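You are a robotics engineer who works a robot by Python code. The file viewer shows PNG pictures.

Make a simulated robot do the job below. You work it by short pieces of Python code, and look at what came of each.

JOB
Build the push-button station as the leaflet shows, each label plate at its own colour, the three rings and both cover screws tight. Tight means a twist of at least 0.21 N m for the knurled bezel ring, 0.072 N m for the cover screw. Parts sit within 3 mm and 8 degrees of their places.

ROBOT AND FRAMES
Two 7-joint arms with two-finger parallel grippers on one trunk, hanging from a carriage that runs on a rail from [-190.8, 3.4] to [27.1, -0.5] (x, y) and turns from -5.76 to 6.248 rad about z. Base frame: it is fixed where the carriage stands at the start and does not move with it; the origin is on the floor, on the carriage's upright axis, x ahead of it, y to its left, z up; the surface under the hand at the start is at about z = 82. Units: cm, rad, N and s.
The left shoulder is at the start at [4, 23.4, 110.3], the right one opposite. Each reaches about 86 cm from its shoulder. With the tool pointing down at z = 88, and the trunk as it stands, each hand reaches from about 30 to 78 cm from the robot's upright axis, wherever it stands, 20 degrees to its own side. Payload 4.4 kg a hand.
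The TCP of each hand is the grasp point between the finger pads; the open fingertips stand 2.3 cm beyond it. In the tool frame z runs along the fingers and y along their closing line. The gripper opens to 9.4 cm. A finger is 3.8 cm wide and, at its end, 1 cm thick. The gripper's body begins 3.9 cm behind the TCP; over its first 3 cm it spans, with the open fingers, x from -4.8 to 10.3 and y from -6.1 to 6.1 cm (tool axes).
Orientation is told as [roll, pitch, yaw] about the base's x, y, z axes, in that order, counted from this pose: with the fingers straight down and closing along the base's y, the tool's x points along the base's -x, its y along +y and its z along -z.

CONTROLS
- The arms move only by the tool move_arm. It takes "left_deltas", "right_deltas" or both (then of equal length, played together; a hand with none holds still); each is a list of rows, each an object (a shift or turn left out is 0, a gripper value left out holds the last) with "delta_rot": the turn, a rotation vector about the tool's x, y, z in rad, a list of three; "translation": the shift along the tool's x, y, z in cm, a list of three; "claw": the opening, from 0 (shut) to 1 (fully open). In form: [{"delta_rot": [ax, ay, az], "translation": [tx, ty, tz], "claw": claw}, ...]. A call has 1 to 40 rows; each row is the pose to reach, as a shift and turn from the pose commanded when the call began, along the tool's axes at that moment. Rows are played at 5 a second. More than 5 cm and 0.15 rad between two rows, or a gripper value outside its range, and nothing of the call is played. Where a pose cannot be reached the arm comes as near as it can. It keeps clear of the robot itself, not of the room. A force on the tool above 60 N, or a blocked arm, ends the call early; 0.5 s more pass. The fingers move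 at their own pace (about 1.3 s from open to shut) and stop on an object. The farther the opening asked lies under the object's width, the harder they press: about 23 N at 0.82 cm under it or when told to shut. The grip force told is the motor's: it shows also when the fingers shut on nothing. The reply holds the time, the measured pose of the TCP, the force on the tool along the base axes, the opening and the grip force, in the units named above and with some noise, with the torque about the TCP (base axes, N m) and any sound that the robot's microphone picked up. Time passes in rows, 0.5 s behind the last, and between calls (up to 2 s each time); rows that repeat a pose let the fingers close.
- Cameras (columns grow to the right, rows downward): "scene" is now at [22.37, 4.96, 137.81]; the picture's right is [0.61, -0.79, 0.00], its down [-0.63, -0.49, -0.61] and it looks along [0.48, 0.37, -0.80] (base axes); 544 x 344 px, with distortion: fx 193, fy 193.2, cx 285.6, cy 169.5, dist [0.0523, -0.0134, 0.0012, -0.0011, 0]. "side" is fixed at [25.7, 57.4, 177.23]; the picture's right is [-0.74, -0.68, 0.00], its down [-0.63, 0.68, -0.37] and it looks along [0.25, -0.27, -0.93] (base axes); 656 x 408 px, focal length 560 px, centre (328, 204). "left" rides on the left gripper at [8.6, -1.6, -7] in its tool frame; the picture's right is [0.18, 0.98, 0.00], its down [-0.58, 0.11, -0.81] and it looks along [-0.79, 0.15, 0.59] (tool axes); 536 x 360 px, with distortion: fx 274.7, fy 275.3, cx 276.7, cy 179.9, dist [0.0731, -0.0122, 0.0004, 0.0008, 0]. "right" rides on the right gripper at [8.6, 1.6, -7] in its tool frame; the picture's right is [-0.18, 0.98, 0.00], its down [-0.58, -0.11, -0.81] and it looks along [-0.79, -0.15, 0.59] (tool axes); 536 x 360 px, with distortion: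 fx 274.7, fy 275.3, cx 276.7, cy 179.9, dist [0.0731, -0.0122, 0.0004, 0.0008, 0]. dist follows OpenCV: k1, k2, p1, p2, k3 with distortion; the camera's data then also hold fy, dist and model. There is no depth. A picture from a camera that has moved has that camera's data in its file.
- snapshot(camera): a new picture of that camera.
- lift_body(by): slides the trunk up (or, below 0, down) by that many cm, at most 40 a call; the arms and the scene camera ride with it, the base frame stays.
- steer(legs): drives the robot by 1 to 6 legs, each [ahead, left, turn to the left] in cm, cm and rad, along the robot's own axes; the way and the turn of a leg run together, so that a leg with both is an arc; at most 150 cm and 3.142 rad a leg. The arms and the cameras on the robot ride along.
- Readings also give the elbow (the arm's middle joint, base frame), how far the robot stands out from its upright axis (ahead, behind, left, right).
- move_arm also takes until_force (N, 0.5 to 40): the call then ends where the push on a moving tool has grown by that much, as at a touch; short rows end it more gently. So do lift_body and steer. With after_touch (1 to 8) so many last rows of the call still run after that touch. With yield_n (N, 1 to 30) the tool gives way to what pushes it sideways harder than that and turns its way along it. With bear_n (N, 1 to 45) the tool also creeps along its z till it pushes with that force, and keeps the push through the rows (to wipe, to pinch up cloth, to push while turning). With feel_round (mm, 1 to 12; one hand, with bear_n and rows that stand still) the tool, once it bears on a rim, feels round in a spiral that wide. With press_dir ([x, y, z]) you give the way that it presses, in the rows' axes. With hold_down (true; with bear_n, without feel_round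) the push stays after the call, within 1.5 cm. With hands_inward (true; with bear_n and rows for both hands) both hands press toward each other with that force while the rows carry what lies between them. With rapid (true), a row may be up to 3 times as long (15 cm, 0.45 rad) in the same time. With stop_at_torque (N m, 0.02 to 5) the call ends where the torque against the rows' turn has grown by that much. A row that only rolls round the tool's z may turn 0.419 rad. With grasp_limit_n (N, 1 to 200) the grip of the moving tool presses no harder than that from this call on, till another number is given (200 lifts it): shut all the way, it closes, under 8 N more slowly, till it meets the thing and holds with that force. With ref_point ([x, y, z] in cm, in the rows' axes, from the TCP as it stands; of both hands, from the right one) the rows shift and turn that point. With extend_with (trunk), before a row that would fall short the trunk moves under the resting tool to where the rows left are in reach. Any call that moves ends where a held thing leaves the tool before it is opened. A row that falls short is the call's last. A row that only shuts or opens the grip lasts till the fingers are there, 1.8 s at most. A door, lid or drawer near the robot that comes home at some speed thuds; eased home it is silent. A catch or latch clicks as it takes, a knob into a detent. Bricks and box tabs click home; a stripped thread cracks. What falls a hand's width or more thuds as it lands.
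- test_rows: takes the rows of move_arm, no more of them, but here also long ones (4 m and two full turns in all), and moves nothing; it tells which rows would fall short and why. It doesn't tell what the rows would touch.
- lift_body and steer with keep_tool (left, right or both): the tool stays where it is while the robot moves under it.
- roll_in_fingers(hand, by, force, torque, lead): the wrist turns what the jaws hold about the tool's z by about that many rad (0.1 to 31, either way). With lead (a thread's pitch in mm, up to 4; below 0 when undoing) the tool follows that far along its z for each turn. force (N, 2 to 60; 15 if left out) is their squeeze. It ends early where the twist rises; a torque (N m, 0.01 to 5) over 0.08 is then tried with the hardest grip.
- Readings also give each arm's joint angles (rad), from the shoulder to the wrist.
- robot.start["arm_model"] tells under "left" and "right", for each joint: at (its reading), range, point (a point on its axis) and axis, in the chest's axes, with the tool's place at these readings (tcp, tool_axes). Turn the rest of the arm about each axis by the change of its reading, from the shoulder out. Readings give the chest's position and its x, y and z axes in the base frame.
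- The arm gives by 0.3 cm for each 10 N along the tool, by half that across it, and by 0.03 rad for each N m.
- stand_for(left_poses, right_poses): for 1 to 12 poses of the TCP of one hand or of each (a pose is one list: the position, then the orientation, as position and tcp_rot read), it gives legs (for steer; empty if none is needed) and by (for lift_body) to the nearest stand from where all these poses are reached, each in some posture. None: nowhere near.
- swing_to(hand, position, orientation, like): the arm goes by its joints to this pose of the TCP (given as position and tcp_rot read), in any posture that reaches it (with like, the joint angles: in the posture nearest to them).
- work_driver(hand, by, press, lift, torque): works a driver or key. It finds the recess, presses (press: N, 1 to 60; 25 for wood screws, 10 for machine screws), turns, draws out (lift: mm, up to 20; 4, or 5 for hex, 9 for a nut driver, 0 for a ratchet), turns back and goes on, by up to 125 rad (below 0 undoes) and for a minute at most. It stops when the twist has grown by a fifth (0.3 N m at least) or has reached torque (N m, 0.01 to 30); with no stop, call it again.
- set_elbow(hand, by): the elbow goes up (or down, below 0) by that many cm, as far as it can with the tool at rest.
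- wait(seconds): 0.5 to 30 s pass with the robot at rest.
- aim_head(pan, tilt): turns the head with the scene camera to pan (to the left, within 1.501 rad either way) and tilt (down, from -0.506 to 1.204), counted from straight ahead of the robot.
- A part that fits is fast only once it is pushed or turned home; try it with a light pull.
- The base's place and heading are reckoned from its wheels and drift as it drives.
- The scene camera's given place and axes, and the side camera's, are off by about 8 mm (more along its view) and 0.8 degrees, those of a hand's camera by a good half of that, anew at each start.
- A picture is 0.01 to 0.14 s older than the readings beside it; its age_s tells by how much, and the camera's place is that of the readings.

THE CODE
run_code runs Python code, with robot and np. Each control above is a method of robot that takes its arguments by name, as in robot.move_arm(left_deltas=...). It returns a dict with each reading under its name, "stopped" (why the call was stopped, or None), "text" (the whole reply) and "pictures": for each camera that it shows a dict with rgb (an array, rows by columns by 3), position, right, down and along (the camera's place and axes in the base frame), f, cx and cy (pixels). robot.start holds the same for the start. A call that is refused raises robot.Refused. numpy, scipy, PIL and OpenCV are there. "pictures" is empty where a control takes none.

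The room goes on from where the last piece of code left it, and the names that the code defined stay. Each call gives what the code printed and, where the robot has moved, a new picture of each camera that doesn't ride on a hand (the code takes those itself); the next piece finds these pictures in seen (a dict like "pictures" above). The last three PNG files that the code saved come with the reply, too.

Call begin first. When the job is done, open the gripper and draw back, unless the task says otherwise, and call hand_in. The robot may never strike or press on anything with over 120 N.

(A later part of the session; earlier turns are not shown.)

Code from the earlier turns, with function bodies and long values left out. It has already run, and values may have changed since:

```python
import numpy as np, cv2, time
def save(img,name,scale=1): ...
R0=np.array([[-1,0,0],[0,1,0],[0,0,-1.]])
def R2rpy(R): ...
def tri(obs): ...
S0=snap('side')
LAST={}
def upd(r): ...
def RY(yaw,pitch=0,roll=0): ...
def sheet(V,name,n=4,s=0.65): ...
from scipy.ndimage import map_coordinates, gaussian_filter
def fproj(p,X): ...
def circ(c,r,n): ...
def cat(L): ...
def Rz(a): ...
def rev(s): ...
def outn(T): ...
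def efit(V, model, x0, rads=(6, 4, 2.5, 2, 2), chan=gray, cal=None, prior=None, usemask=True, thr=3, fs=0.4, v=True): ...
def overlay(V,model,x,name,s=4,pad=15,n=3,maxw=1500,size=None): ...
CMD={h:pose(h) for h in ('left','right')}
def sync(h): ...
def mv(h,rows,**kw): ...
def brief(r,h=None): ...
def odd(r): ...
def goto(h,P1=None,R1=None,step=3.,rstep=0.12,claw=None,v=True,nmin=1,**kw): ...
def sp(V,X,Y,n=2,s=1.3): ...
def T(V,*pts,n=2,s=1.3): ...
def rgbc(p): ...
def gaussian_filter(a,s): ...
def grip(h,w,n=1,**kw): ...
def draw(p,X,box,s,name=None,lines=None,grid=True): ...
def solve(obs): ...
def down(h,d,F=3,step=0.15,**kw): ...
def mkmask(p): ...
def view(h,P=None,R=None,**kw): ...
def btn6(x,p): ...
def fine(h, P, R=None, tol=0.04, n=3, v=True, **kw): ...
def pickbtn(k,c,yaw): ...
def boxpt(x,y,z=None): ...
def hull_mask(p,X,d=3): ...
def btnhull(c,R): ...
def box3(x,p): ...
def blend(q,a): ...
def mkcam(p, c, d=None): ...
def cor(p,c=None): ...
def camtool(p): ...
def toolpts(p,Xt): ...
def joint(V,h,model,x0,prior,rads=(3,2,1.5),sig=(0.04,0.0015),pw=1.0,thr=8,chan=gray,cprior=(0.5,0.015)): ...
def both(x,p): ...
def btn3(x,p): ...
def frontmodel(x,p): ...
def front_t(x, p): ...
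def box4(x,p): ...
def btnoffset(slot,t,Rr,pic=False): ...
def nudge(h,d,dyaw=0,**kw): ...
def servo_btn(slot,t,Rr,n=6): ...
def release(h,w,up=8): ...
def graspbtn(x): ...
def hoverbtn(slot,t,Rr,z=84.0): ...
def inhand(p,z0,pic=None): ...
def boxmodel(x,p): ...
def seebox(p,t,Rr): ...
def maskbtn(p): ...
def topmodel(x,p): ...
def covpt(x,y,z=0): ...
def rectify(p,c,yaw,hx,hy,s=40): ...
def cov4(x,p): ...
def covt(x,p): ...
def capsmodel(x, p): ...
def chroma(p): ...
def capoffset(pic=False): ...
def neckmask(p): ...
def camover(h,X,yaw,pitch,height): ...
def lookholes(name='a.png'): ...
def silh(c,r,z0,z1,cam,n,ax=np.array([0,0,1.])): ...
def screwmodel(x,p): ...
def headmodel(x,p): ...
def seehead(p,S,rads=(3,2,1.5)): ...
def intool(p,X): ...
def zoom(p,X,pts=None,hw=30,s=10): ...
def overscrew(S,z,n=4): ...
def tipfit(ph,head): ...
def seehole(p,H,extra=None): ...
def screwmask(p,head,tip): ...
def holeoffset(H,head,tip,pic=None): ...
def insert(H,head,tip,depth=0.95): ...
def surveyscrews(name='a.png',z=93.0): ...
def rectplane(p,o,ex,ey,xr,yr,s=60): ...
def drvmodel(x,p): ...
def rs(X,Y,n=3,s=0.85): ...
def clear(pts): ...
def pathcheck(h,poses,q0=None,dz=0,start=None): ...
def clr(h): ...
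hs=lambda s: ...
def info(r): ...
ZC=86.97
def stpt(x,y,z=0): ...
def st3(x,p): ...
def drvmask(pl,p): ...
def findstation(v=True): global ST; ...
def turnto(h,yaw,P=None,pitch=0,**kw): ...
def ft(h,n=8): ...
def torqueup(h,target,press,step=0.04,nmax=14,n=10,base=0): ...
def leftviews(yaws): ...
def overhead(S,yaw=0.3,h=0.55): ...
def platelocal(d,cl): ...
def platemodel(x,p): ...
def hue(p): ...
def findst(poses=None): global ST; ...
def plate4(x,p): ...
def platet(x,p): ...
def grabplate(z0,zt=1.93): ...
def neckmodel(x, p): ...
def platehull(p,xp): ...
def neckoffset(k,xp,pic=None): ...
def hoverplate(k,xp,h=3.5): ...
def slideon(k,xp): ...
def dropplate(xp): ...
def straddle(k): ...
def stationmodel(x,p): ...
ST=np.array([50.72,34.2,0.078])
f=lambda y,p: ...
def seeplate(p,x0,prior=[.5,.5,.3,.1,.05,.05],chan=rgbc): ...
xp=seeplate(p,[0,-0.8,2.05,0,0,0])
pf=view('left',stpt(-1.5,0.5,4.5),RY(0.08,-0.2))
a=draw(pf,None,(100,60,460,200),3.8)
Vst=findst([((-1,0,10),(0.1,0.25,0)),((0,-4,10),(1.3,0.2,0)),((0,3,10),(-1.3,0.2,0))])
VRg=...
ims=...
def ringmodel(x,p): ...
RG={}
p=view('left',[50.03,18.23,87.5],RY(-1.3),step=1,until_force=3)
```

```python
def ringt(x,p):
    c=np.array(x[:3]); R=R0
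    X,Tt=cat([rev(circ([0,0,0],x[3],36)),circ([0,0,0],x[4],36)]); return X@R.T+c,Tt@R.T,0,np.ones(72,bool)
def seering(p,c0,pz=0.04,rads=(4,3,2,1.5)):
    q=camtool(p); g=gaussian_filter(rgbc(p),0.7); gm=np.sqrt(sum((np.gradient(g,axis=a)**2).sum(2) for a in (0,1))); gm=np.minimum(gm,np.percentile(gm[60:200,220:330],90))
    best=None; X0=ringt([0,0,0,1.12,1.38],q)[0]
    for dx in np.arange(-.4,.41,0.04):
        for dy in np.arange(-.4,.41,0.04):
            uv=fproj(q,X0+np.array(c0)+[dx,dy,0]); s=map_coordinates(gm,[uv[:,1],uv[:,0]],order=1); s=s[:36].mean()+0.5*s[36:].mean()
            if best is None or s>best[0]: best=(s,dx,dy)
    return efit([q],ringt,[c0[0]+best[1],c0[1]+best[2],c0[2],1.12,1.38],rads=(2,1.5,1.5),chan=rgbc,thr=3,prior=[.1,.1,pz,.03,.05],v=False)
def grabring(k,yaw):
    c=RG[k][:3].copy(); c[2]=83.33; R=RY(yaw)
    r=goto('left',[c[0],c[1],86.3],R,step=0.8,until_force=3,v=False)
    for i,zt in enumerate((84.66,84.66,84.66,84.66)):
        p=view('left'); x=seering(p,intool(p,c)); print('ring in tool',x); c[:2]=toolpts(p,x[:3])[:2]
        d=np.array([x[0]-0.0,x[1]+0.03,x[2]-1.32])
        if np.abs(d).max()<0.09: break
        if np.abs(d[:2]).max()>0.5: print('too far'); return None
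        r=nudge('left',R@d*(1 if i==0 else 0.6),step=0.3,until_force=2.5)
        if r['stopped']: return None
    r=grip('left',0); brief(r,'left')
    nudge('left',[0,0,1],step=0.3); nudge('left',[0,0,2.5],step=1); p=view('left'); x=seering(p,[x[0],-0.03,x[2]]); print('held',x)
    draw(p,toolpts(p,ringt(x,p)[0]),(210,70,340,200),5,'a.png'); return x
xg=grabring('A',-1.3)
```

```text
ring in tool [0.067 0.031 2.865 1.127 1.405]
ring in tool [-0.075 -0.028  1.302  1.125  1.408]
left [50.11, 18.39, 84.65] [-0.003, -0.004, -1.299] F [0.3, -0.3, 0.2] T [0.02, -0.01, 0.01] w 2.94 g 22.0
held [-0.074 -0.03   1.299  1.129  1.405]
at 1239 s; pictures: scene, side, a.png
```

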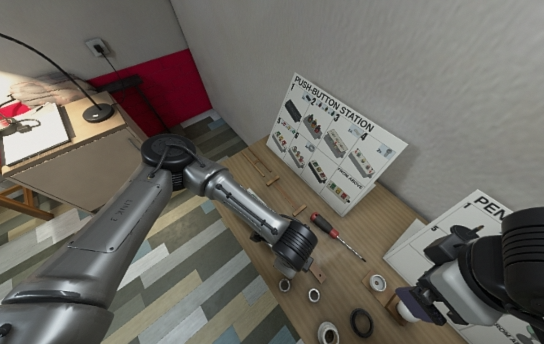

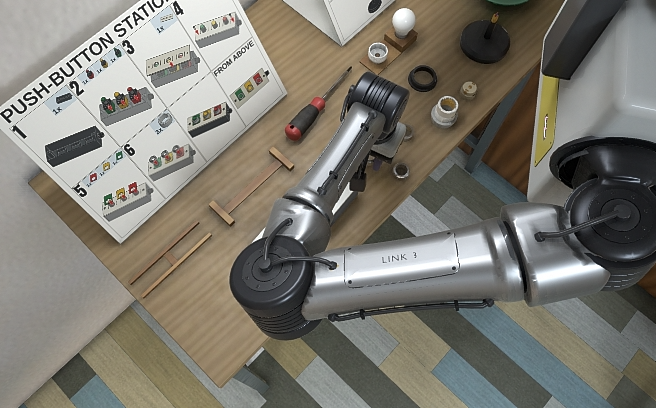

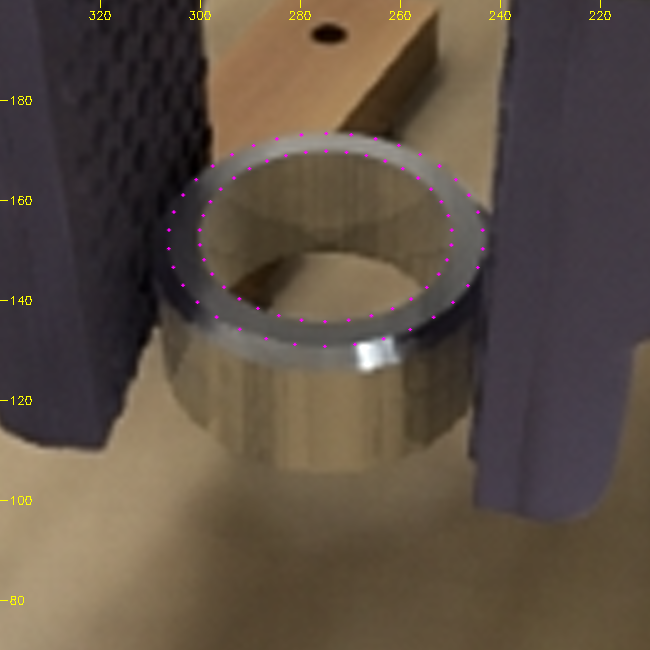

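```python
ringed=[]
def ringhull(p,xg): return hull_mask(p,toolpts(p,np.vstack([circ([xg[0],xg[1],z],1.58,16)[0] for z in (xg[2],xg[2]+1.47)])),2)
def ringoffset(k,xg,pic=None):
    p=view('left'); q=dict(p); m=p['mask']|ringhull(p,xg)
    for j in ringed: m=m|hull_mask(p,np.vstack([circ(stpt(0,j*5.6,z),1.6,16)[0] for z in (0.3,1.8)]+[circ(stpt(0,j*5.6,2.7),1.1,8)[0]]),2)
    q['mask']=m
    x=efit([q],neckmodel,[*ST,ZC],rads=(4,3,2,1.5),thr=5,prior=[.3,.3,.01,.04],v=False); e,n,ok=efit.obs[0]
    want=Rz(x[2])@[0,k*5.6,0]+[x[0],x[1],x[3]]; have=toolpts(p,[xg[0],xg[1],xg[2]+1.46]); d=want-have
    print('n',ok.sum(),'station',x,'move',d[:2],'ring bottom over cover',round(-d[2],2))
    if pic:
        X,_,_,vis=neckmodel(x,cor(p)); draw(p,X[vis],(150,0,410,240),3,pic)
    return d
def hoverring(k,xg,yaw=1.65,h=3.3):
    R=RY(yaw); P=stpt(0,k*5.6,h)-R@[xg[0],xg[1],xg[2]+1.46]
    nudge('left',[0,0,max(0,96.5-CMD['left'][0][2])],step=2)
    turnto('left',yaw,[P[0],P[1],96.5],step=2.5); goto('left',P,R,step=0.8,until_force=2.5); clr('left')
r=upd(robot.set_elbow(hand='left',by=8)); sync('left')
hoverring(1,xg); d=ringoffset(1,xg,'a.png')
```

```text
left [50.51, 39.62, 93.13] [-0.003, -0.007, 1.649] F [-0.5, 0.7, 0.8] T [0.01, 0.0, -0.03] w 2.95 g 22.9
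left q [1.691, 0.86, -2.004, 2.126, 1.449, -1.244, 2.4] elbow [25.79, 58.12, 120.2] clear [25. 38. 71. 11.]
n 37 station [50.843 34.05   0.078 86.978] move [-0.178  0.017] ring bottom over cover 3.44
at 1250 s; pictures: scene, side, a.png
```

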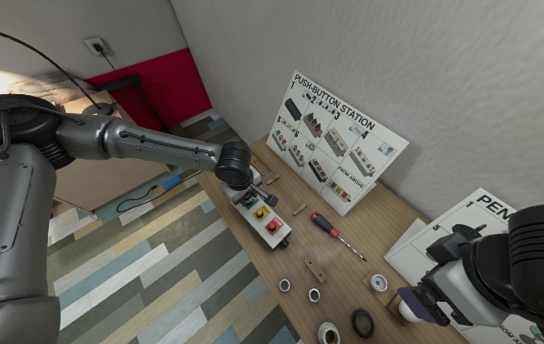

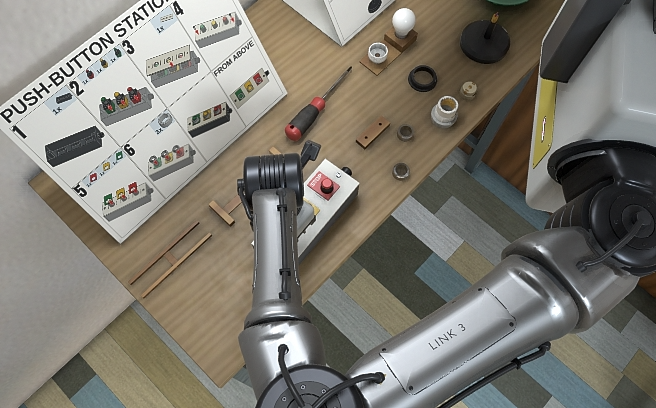

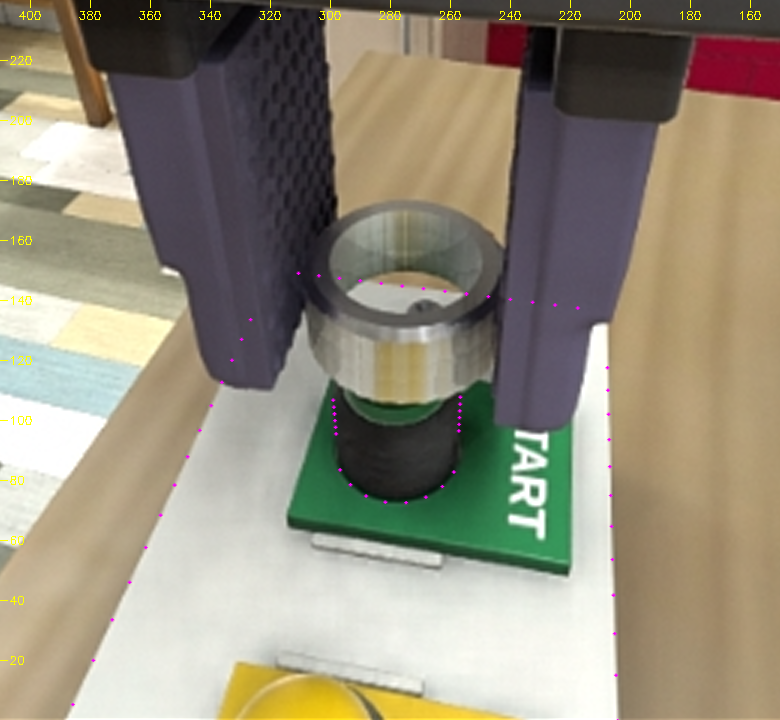

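```python
def setring(k,xg):
    for i in range(6):
        d=ringoffset(k,xg)
        if np.abs(d[:2]).max()>0.35: print('too far'); return None
        if np.abs(d[:2]).max()<0.05 and -d[2]<2.9: break
        g=0.9 if i==0 else 0.6
        nudge('left',[d[0]*g,d[1]*g,(d[2]+2.7)*g],step=0.3,until_force=2.5)
    r=goto('left',CMD['left'][0]+[0,0,d[2]+0.5],step=0.08,until_force=3)
    return ringoffset(k,xg,'a.png')
d=setring(1,xg)
```

```text
n 37 station [50.843 34.05   0.078 86.978] move [-0.181  0.015] ring bottom over cover 3.44
n 28 station [50.717 34.151  0.076 87.016] move [-0.014  0.047] ring bottom over cover 2.78
left [50.34, 39.77, 90.71] [0.002, 0.001, 1.65] F [0.3, 0.0, -0.6] T [0.0, 0.04, 0.02] w 2.95 g 23.1
  stopped: stopped in row 26 (left hand): the force on the tool changed by as much as was asked; the commanded pose now lies on the row's line, as far along as the tool got | []
n 26 station [50.764 34.325  0.077 87.003] move [-0.014  0.097] ring bottom over cover 0.87
at 1258 s; pictures: scene, side, a.png
```

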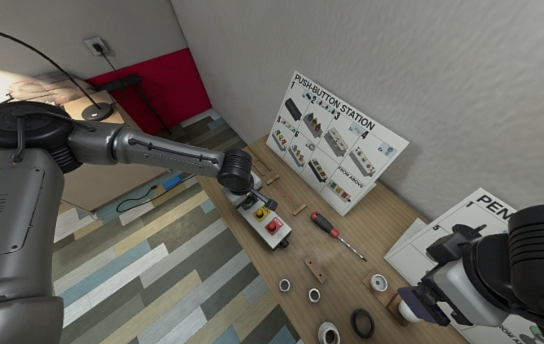

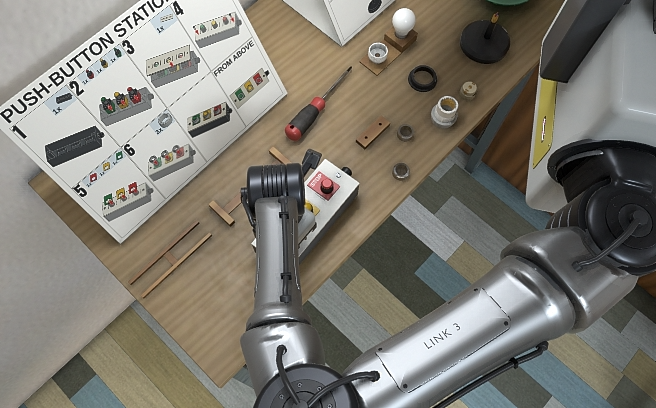

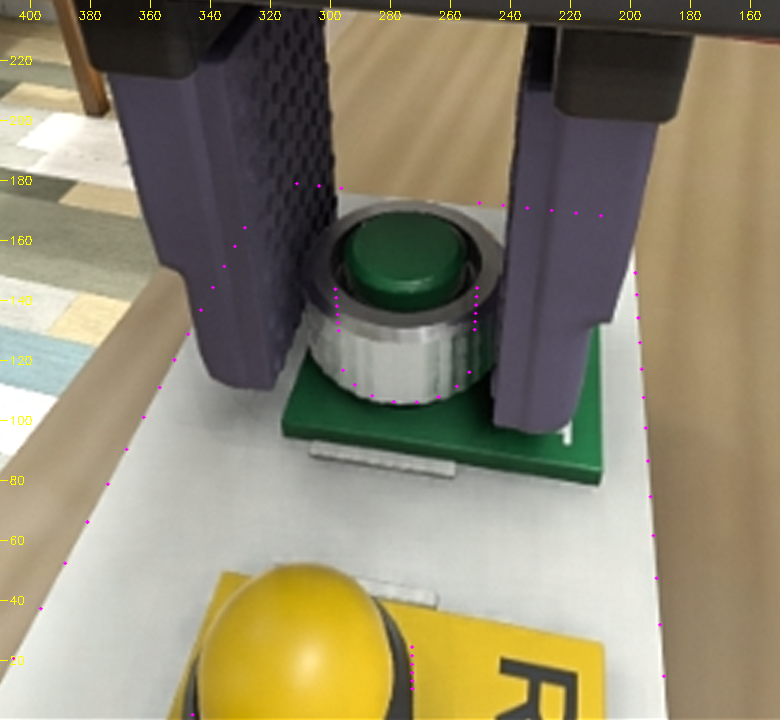

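```python
def stroke(h='left',press=4,tq=0.15,per=0.25):
    j7=LAST[h+'_joint angles'][6]; amt=j7+2.75; n=int(np.ceil(amt/per)); z0=LAST[h+'_position'][2]; y0=j7
    rows=[{'delta_rot':[0,0,amt*i/n]} for i in range(1,n+1)]
    r=mv(h,rows,bear_n=press,stop_at_torque=tq); brief(r,h)
    print('turned',round(y0-r[h+'_joint angles'][6],2),'z',z0,'->',r[h+'_position'][2]); return r
r=stroke()
p=view('left'); save(np.rot90(p['rgb'],2)[110:,110:420],'a.png',2)
```

```text
left [50.47, 39.75, 90.5] [-0.001, 0.001, 2.777] F [-0.2, -0.2, 2.9] T [-0.02, -0.01, 0.0] w 2.95 g 23.0
turned 5.14 z 90.71 -> 90.5
at 1264 s; pictures: scene, side, a.png
```

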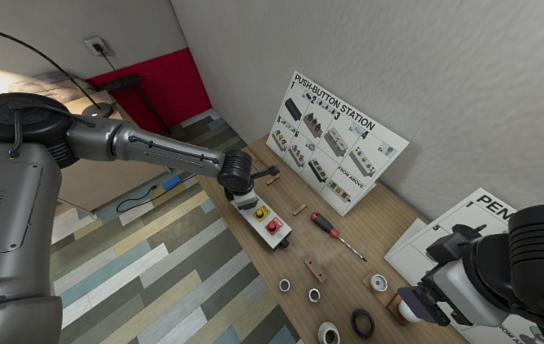

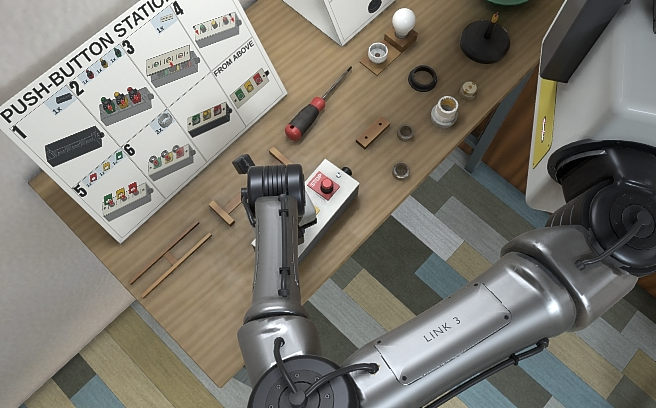

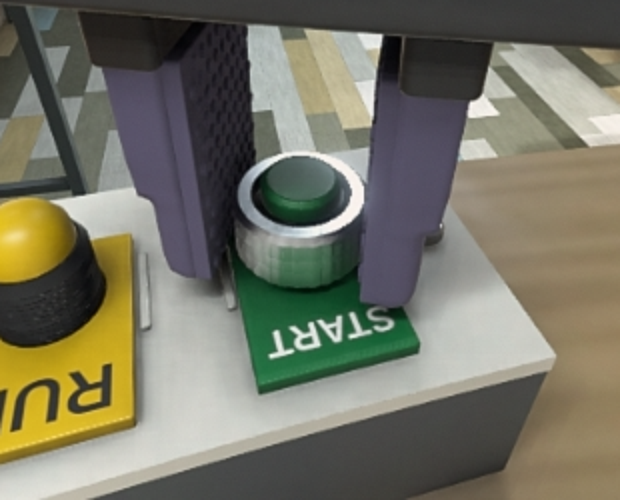

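```python
def ringpose(p,c0):
    # bore and top edge, height from their size
    q=camtool(p); q['mask']=p['mask']
    return efit([q],ringt,[c0[0],c0[1],c0[2],1.128,1.405],rads=(3,2,1.5,1.5),chan=rgbc,thr=3,prior=[.3,.3,.3,.004,.004],v=False)
def regrip(j7t=2.7,look=True):
    nudge('left',[0,0,0.08]); grip('left',3.9)
    amt=j7t-LAST['left_joint angles'][6]; n=int(np.ceil(amt/0.38))
    r=mv('left',[{'delta_rot':[0,0,-amt*i/n]} for i in range(1,n+1)],until_force=6)
    if odd(r): brief(r,'left'); return False
    for i in range(3):
        p=view('left'); x=seering(p,[-0.05,-0.03,1.35],pz=0.15); d=np.array([x[0]+0.04,x[1]+0.03,x[2]-1.32]); print('  ring in tool',x)
        if np.abs(d[:2]).max()<0.1 and abs(d[2])<0.12: break
        if np.abs(d).max()>0.4: return False
        nudge('left',CMD['left'][1]@d*0.6,step=0.3,until_force=3)
    r=grip('left',0); return 2.8<r['left_gripper_width']<3.15
for s in range(4):
    if not regrip(): print('regrip trouble'); break
    r=stroke()
    if r['stopped']: break
p=view('left'); save(np.rot90(p['rgb'],2)[110:,110:420],'a.png',2)
```

```text
ring in tool [-0.207  0.008  1.326  1.142  1.427]
  ring in tool [-0.048 -0.062  1.302  1.139  1.424]
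left [50.22, 39.75, 90.34] [-0.003, 0.001, 2.815] F [-0.5, 0.8, 3.5] T [-0.06, -0.02, 0.0] w 2.98 g 23.1
turned 5.38 z 90.39 -> 90.34
  ring in tool [-0.128 -0.014  1.305  1.143  1.424]
left [50.25, 39.86, 90.1] [0.001, -0.001, 2.844] F [0.3, -1.5, 2.6] T [-0.07, -0.06, 0.01] w 2.99 g 22.5
turned 5.36 z 90.33 -> 90.1
  ring in tool [-0.257 -0.011  1.307  1.161  1.449]
  ring in tool [-0.095 -0.081  1.295  1.156  1.442]
left [49.99, 39.9, 89.94] [-0.002, -0.009, 2.874] F [-2.0, 2.0, 2.8] T [-0.04, -0.01, 0.04] w 2.98 g 22.7
turned 5.34 z 90.1 -> 89.94
  ring in tool [-0.253 -0.113  1.31   1.157  1.449]
  ring in tool [-0.013 -0.114  1.287  1.149  1.443]
left [49.99, 39.96, 89.76] [-0.001, 0.002, -1.308] F [0.9, 0.5, 1.1] T [0.03, 0.0, -0.08] w 2.94 g 23.4
  stopped: stopped in row 14 (left hand): the torque grew by the amount asked; the commanded pose is now the measured one | []
turned 3.25 z 89.86 -> 89.76
at 1310 s; pictures: scene, side, a.png
```

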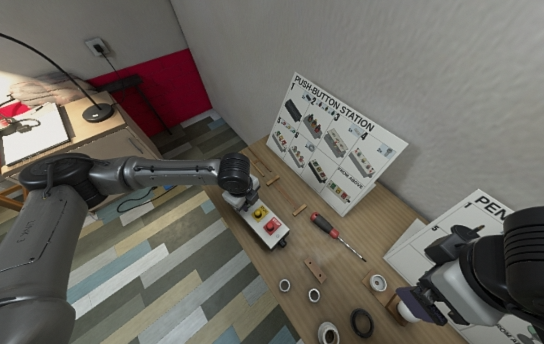

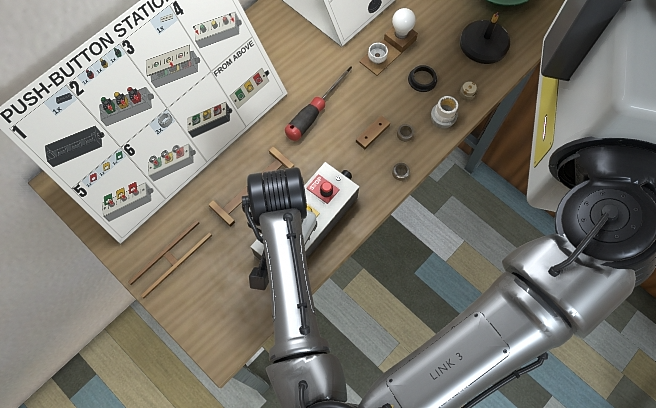

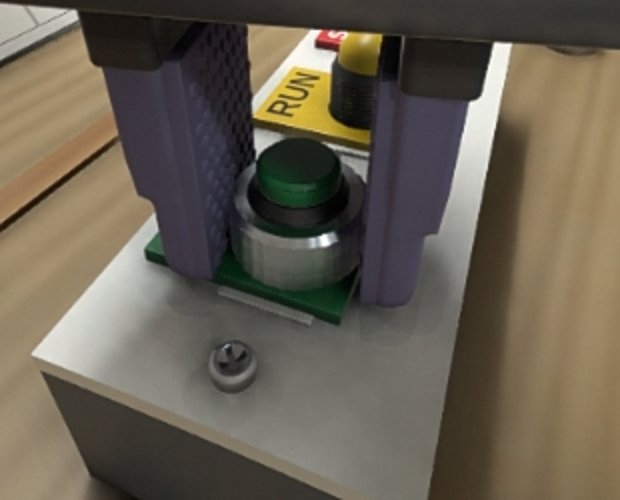

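```python
nudge('left',[0,0,0.05]); grip('left',4.0); nudge('left',[0,0,0.5],step=0.25)
p=view('left'); x=ringpose(p,[0.1,-0.03,1.55]); print(x,'ring top over cover',toolpts(p,x[:3])[2]-ZC)
a=draw(p,toolpts(p,ringt(x,p)[0]),(210,70,340,200),4)
nudge('left',[0,0,7],step=1.5); grip('left',9.4); ringed=[1]
def findst(poses=None):
    global ST
    V=[]
    for P,a in (poses or [((0,5,10),(-1.3,0.2,0)),((-1,0,10),(0.1,0.25,0)),((0,-4,10),(1.3,0.2,0))]):
        turnto('left',a[0],stpt(*P),pitch=a[1]); p=view('left')
        for j in ringed: p['mask']=p['mask']|hull_mask(p,np.vstack([circ(stpt(0,j*5.6,z),1.7,16)[0] for z in (0.3,1.8)]+[circ(stpt(0,j*5.6,2.7),1.2,8)[0]]),3)
        V.append(p)
    x=efit(V,st3,ST,rads=(8,6,4,3,2,1.5),thr=8); print('station',x,x-ST)
    if np.abs(x-ST).max()<1.2: ST=x
    return V
Vst=findst()
overlay(Vst,st3,ST,'b.png',n=3,maxw=1300); save(a,'a.png')
```

```text
[ 0.178 -0.103  1.555  1.128  1.405] ring top over cover 1.7985681340316546
n [102, 81, 100] med [0.37, 0.19, 0.41]
station [50.261 34.525  0.07 ] [-0.478  0.452 -0.006]
at 1323 s; pictures: scene, side, b.png, a.png
```

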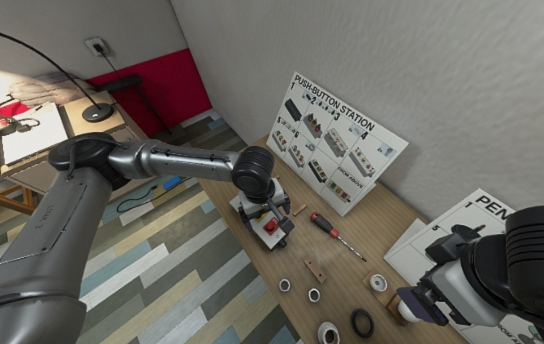

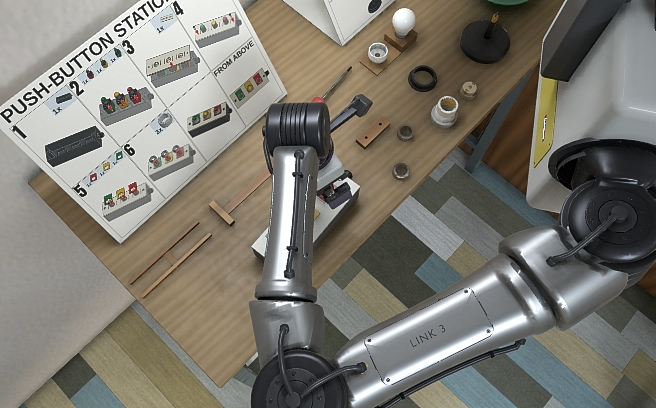

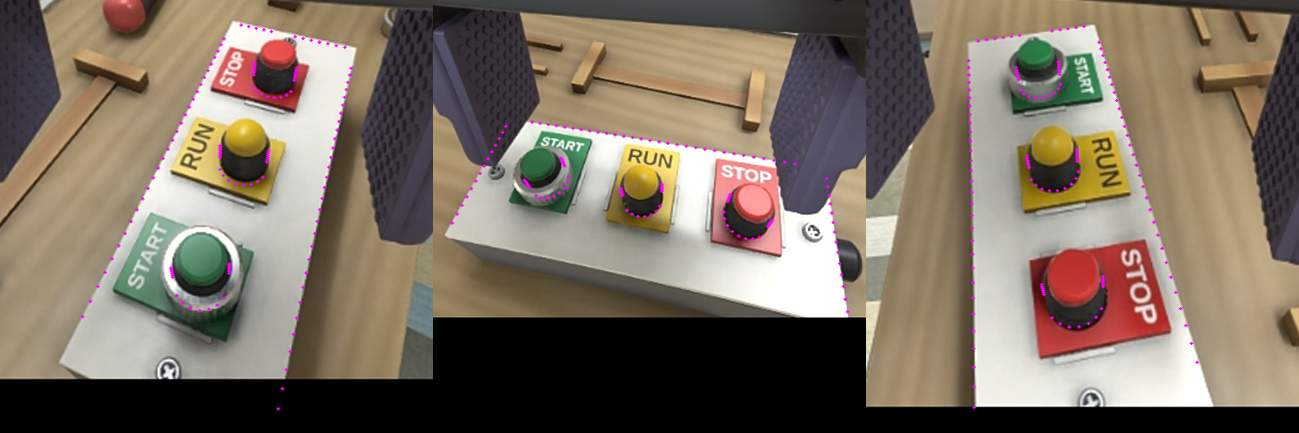

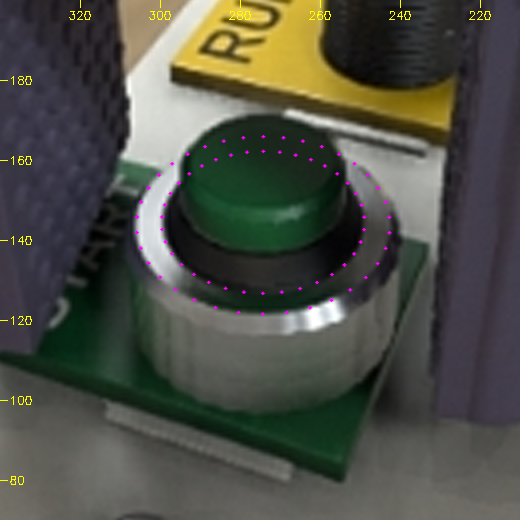

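```python
def centre_on_ring(c0,n=4):
    x=np.array(c0,float)
    for i in range(n):
        p=view('left'); x=ringpose(p,x[:3])[:3]; d=np.array([x[0]+0.04,x[1]+0.03,x[2]-1.36]); print('  ring in tool',x,'top over cover',round(toolpts(p,x)[2]-ZC,2))
        if abs(d[0])<0.08 and abs(d[1])<0.08 and abs(d[2])<0.1: return True
        if np.abs(d[:2]).max()>0.45 or abs(d[2])>0.9: return False
        g=0.85 if np.abs(d).max()>0.25 else 0.55
        r=nudge('left',CMD['left'][1]@d*g,step=0.3,until_force=3); x=x-d*g
        if r['stopped']: return False
    return np.abs(d).max()<0.16
def takering(k,yaw=1.5):
    turnto('left',yaw,stpt(0,k*5.6,9),claw=4.0/9.4)
    r=goto('left',stpt(0,k*5.6,1.8+1.9),RY(yaw),step=0.7,until_force=3,v=False)
    if r['stopped']: return False
    p=view('left'); x=seering(p,intool(p,stpt(0,k*5.6,1.8)))
    if not centre_on_ring(x[:3]): return False
    r=grip('left',0); brief(r,'left'); return True
if takering(1):
    m0,_=ft('left',8); print('rest',m0)
    r=mv('left',[{'translation':[0,0,0]}]*12,bear_n=14,hold_down=True); brief(r,'left')
    torqueup('left',0.2,14,step=0.12,nmax=12,n=5)
```

```text
ring in tool [ 0.125 -0.003  1.797] top over cover 1.75
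  ring in tool [-0.053  0.043  1.487] top over cover 1.91
  ring in tool [-0.052  0.044  1.486] top over cover 1.91
  ring in tool [-0.07  -0.1    1.377] top over cover 1.89
left [49.71, 40.12, 90.26] [-0.002, -0.002, 1.504] F [0.6, 0.9, 0.3] T [-0.02, -0.01, -0.01] w 2.97 g 22.9
rest [-0.075 -0.15  -0.2   -0.017 -0.009  0.013]
left [49.69, 40.18, 89.87] [-0.002, 0.0, 1.502] F [-2.8, -1.2, 13.6] T [-0.03, 0.07, -0.02] w 2.97 g 23.2
0.12 Tz 0.24 F [-1.1 -0.2 14.7] z 89.79 yaw 1.389
at 1342 s; pictures: scene, side
```

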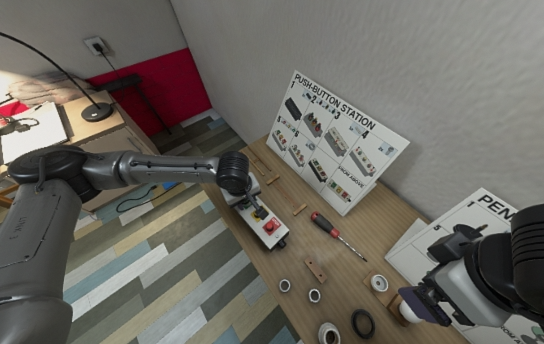

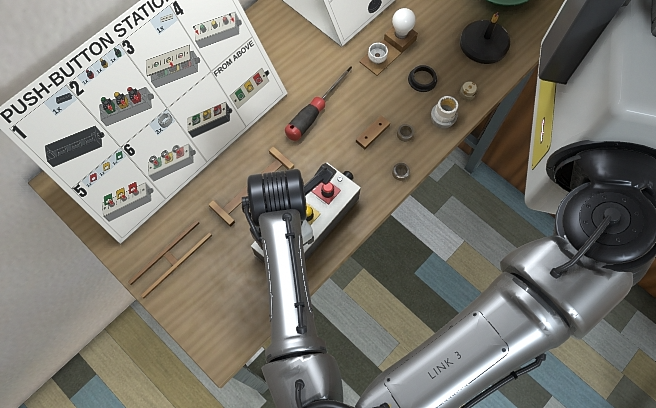

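```python
p=view('left'); x=ringpose(p,[-0.05,-0.03,1.0]); print(x,'top over cover',toolpts(p,x[:3])[2]-ZC); brief(LAST,'left')
draw(p,toolpts(p,ringt(x,p)[0]),(190,50,360,220),4,'a.png');
```

```text
[-0.074 -0.025  1.007  1.128  1.405] top over cover 1.792265918964489
left [49.95, 40.13, 89.79] [-0.001, -0.002, 1.389] F [-1.1, 0.1, 14.1] T [0.01, 0.15, 0.25] w 3.0 g 22.9
at 1342 s; pictures: scene, side, a.png
```

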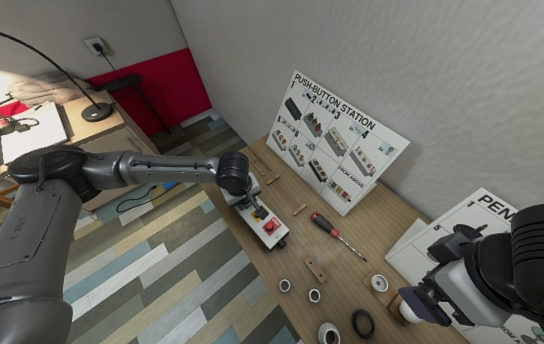

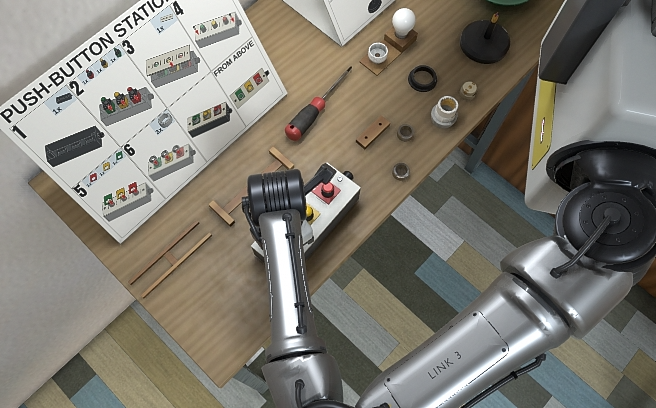

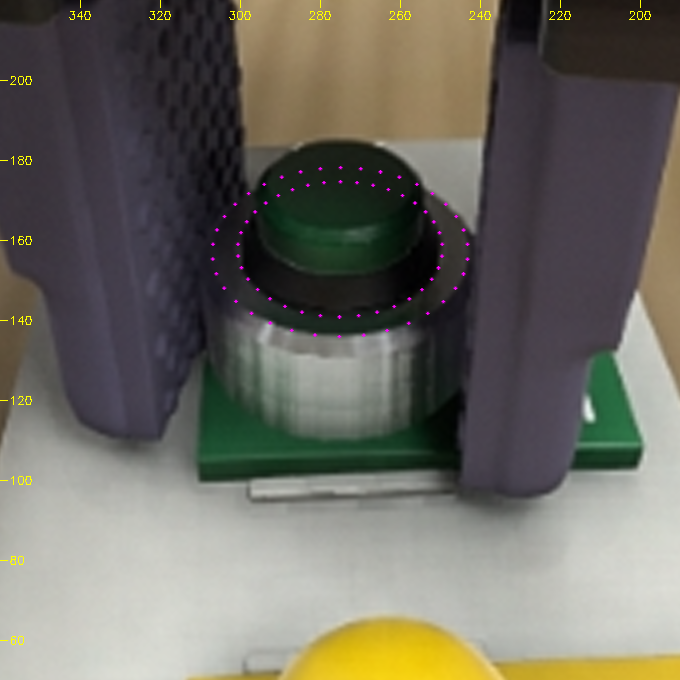

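```python
mv('left',[{'delta_rot':[0,0,-0.02],'translation':[0,0,-0.4]}]); sync('left'); grip('left',4.0); nudge('left',[0,0,1],step=0.4); nudge('left',[0,0,7],step=1.5); brief(LAST,'left')
# ring B: fingers closing along y, clear of ring C and the table's edge
turnto('left',-0.3,[RG['B'][0],RG['B'][1],96],claw=4.2/9.4); clr('left')
xg=grabring('B',-0.3)
if xg is not None:
    hoverring(0,xg); d=ringoffset(0,xg,'b.png')
```

```text
left [49.7, 40.06, 97.65] [-0.002, -0.002, 1.402] F [0.1, 0.7, 0.1] T [0.0, -0.03, -0.06] w 3.98 g 0.0
left q [1.379, 0.337, -1.627, 2.44, 1.367, -1.63, 1.293] elbow [42.24, 47.8, 110.61] clear [31. 44. 53. 11.]
ring in tool [ 0.162 -0.006  2.758  1.119  1.402]
ring in tool [-0.113  0.045  1.394  1.127  1.411]
ring in tool [-0.147 -0.035  1.467  1.137  1.422]
ring in tool [ 0.108 -0.023  1.216  1.118  1.398]
left [44.62, 15.25, 84.56] [-0.002, 0.001, -0.295] F [0.3, 0.1, -0.6] T [0.02, 0.02, 0.0] w 2.94 g 23.1
held [ 0.051 -0.042  1.211  1.126  1.4  ]
left [49.43, 31.84, 96.43] [0.003, -0.001, 2.261] F [0.8, 0.3, -0.4] T [-0.02, 0.02, -0.02] w 2.94 g 23.2
  stopped: None | ['left hand out of reach, approached as far as the arm can: row 15 (row 15: joint 7 at its end (1 is at the shoulder); short by 0.6 cm and 0.157 rad)']
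left [49.46, 31.84, 96.43] [0.003, -0.001, 2.263] F [0.9, -0.1, -0.8] T [0.05, 0.0, 0.01] w 2.94 g 22.9
  stopped: None | ['left hand out of reach, approached as far as the arm can: row 1 (row 1: joint 7 at its end (1 is at the shoulder); short by 0.7 cm and 0.105 rad)']
left q [1.977, 0.635, -2.238, 2.274, 1.564, -1.049, -3.007] elbow [31.88, 54.05, 129.05] clear [27. 39. 69. 14.]
n 55 station [50.279 34.426  0.059 87.035] move [0.798 2.602] ring bottom over cover 6.79
at 1373 s; pictures: scene, side, a.png, b.png
```

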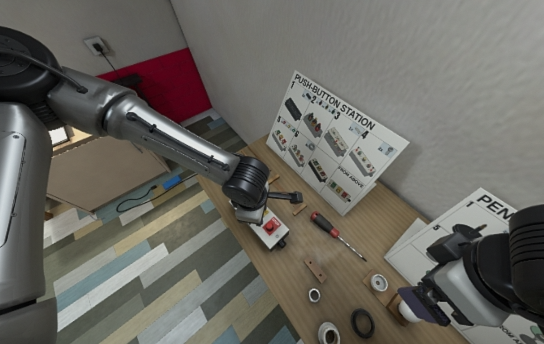

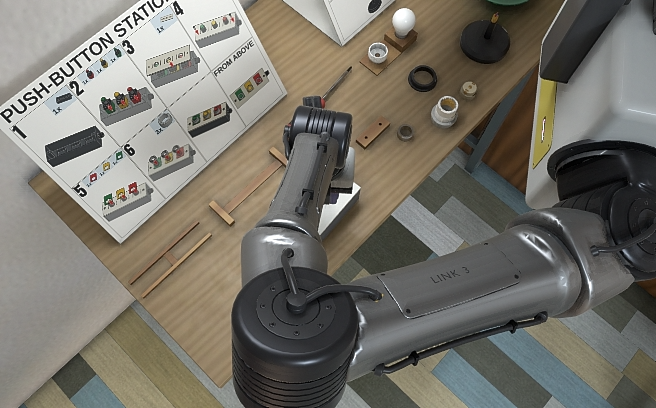

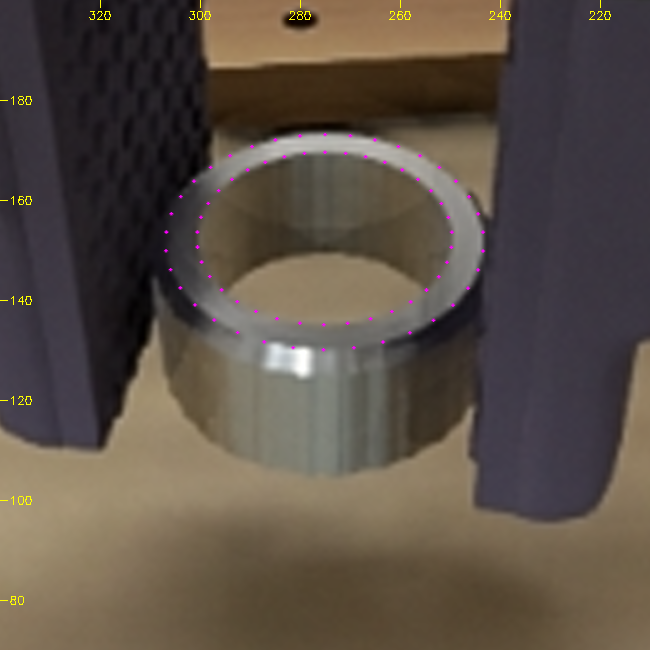

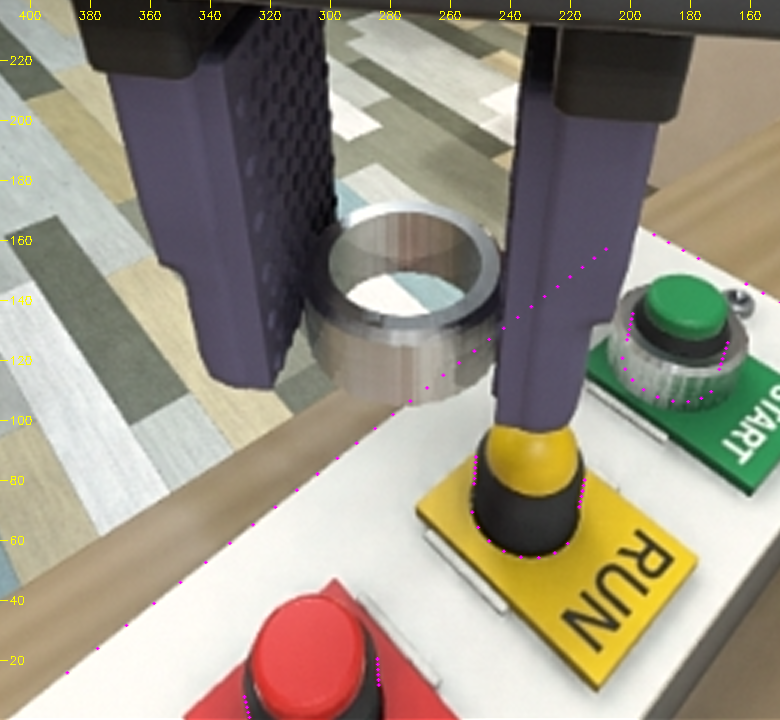

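```python
ST=np.array([50.27,34.46,0.063])
p=view('left'); xg=ringpose(p,xg); print(xg)
hoverring(0,xg,yaw=1.55); d=setring(0,xg)
```

```text
[ 0.031 -0.037  1.237  1.128  1.405]
left [50.28, 34.61, 92.93] [0.0, -0.006, 1.54] F [-0.6, -0.5, -1.0] T [-0.03, 0.0, 0.01] w 2.94 g 22.6
left q [1.841, 0.709, -2.176, 2.206, 1.478, -1.11, 2.48] elbow [30.64, 55.77, 123.91] clear [25. 38. 70. 11.]
n 36 station [50.301 34.561  0.056 86.98 ] move [ 0.053 -0.009] ring bottom over cover 3.23
n 32 station [50.188 34.441  0.056 87.025] move [ 0.053 -0.022] ring bottom over cover 2.83
n 31 station [50.231 34.511  0.057 86.968] move [-0.027  0.046] ring bottom over cover 2.72
left [50.21, 34.66, 90.63] [0.0, -0.006, 1.54] F [0.3, 0.0, -0.2] T [-0.02, -0.01, -0.02] w 2.94 g 23.3
  stopped: stopped in row 24 (left hand): the force on the tool changed by as much as was asked; the commanded pose now lies on the row's line, as far along as the tool got | []
n 25 station [50.258 34.654  0.06  87.014] move [-0.008  0.104] ring bottom over cover 0.94
at 1395 s; pictures: scene, side, a.png
```

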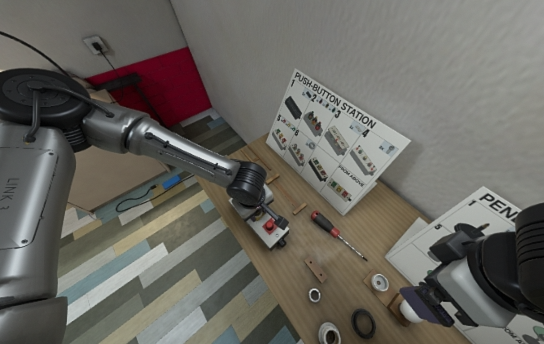

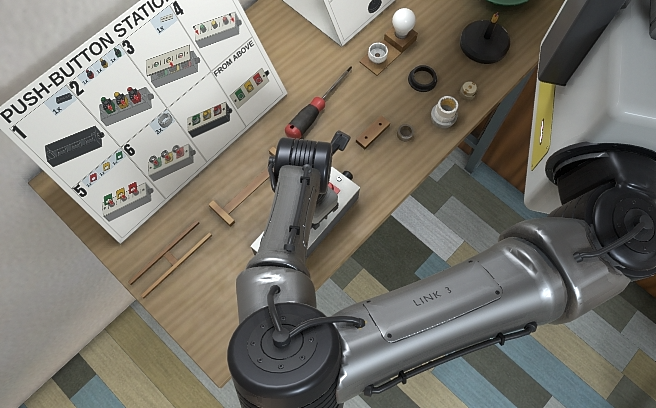

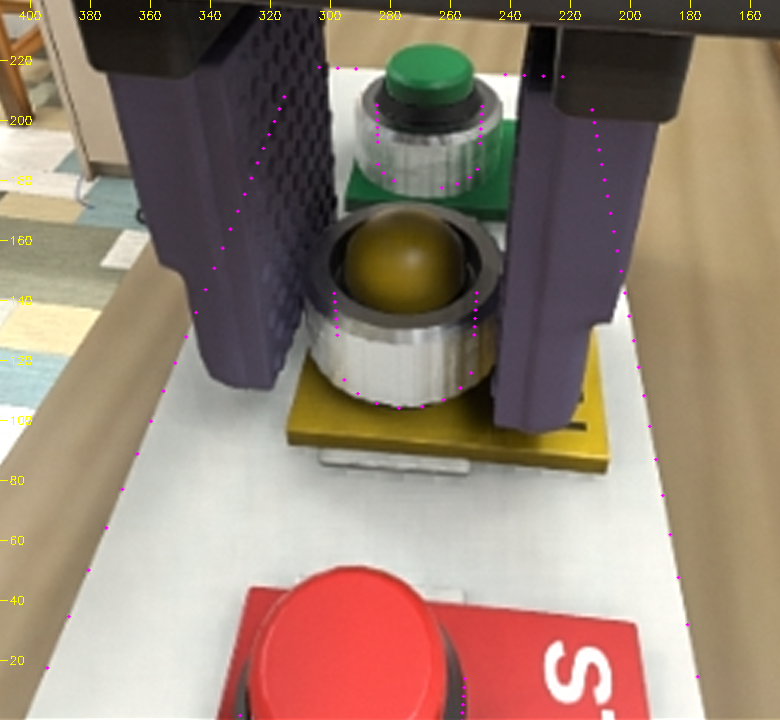

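```python
def regrip(j7t=2.7):
    nudge('left',[0,0,0.08]); grip('left',3.9)
    amt=j7t-LAST['left_joint angles'][6]; n=int(np.ceil(amt/0.38))
    r=mv('left',[{'delta_rot':[0,0,-amt*i/n]} for i in range(1,n+1)],until_force=6)
    if odd(r): brief(r,'left'); return False
    p=view('left'); x=seering(p,[-0.04,-0.03,1.35])
    if not centre_on_ring(x[:3]): return False
    r=grip('left',0); return 2.8<r['left_gripper_width']<3.15
def rundown(nmax=6):
    for s in range(nmax):
        if s and not regrip(): print('regrip trouble'); return False
        r=stroke(press=2.5,tq=0.13)
        if r['stopped']:
            p=view('left'); x=ringpose(p,[-0.04,-0.03,1.3]); print('stop: ring in tool',x[:3],'top over cover',toolpts(p,x[:3])[2]-ZC)
            draw(p,toolpts(p,ringt(x,p)[0]),(190,50,360,220),3,'a.png'); return True
    return False
print(rundown())
```

```text
left [50.33, 34.6, 90.55] [-0.002, 0.003, 2.58] F [-0.2, 0.4, 3.3] T [0.0, 0.05, 0.03] w 2.92 g 22.9
turned 5.24 z 90.64 -> 90.55
  ring in tool [0.027 0.057 1.332] top over cover 2.28
  ring in tool [-0.035 -0.021  1.328] top over cover 2.27
left [50.4, 34.59, 90.59] [-0.004, 0.001, 2.621] F [1.0, 0.1, 3.3] T [0.04, 0.04, 0.03] w 2.99 g 23.5
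turned 5.39 z 90.52 -> 90.59
  ring in tool [-0.082  0.064  1.328] top over cover 2.17
  ring in tool [ 0.01  -0.002  1.314] top over cover 2.15
left [50.22, 34.71, 90.29] [0.001, 0.001, 2.663] F [1.0, -0.7, 1.2] T [-0.02, 0.0, 0.04] w 2.94 g 22.8
turned 5.35 z 90.42 -> 90.29
  ring in tool [ 0.014 -0.065  1.36 ] top over cover 1.99
left [50.1, 34.54, 90.26] [0.001, 0.003, 2.691] F [-0.1, 1.1, 0.0] T [-0.01, -0.03, 0.01] w 2.94 g 22.9
turned 5.33 z 90.34 -> 90.26
  ring in tool [-0.037 -0.071  1.475] top over cover 1.75
  ring in tool [-0.027 -0.073  1.466] top over cover 1.76
  ring in tool [-0.    -0.057  1.469] top over cover 1.7
  ring in tool [-0.018 -0.059  1.39 ] top over cover 1.75
left [50.09, 34.54, 90.06] [0.005, 0.0, -1.327] F [-0.1, 0.9, -0.2] T [-0.02, -0.01, -0.08] w 3.0 g 23.1
  stopped: stopped in row 14 (left hand): the torque grew by the amount asked; the commanded pose is now the measured one | []
turned 3.09 z 90.1 -> 90.06
stop: ring in tool [-0.665  0.049  1.764] top over cover 1.2918500905139467
True
at 1451 s; pictures: scene, side, a.png
```

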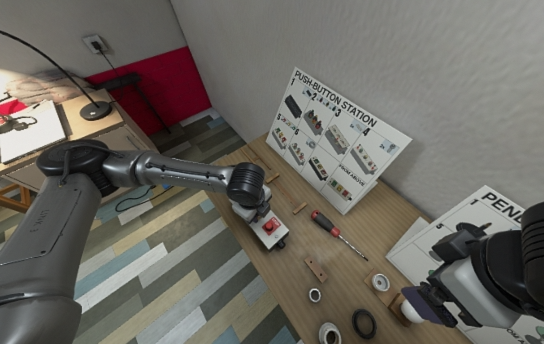

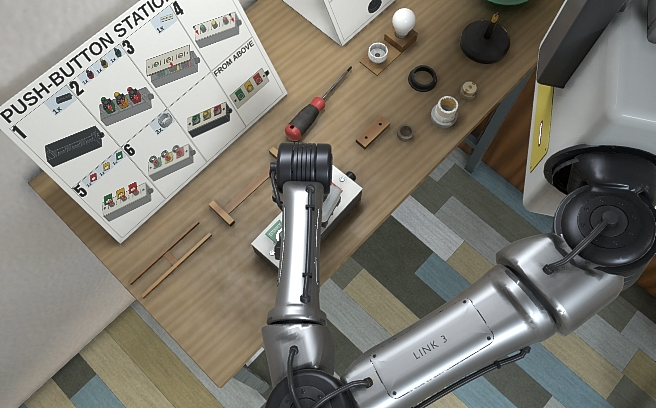

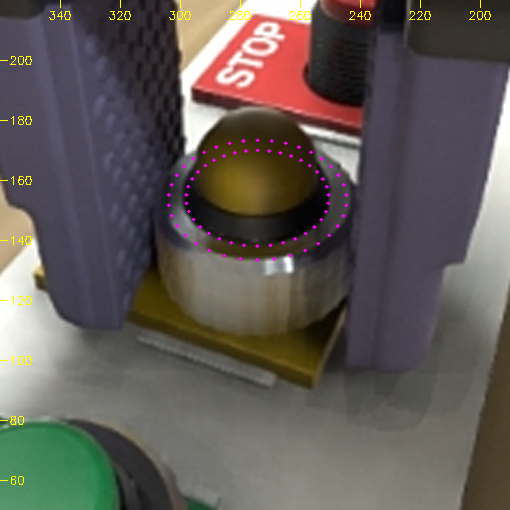

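```python
nudge('left',[0,0,0.05]); grip('left',4.0); nudge('left',[0,0,1],step=0.4); nudge('left',[0,0,7],step=1.5); grip('left',9.4); ringed=[1,0]
Vst=findst()
overlay(Vst,st3,ST,'b.png',n=3,maxw=1200)
top,e=tri([(cor(VRg[1]),sp(VRg,1349,176)[1]),(S0,(447.5,105))]); print('lamp holder top',top,e)
```

```text
n [91, 62, 82] med [0.58, 0.13, 0.4]
station [50.168 34.318  0.023] [-0.102 -0.142 -0.04 ]
lamp holder top [46.834  0.289 85.811] [array([12.1,  6.6]), array([3.2, 0.4])]
at 1463 s; pictures: scene, side, b.png
```

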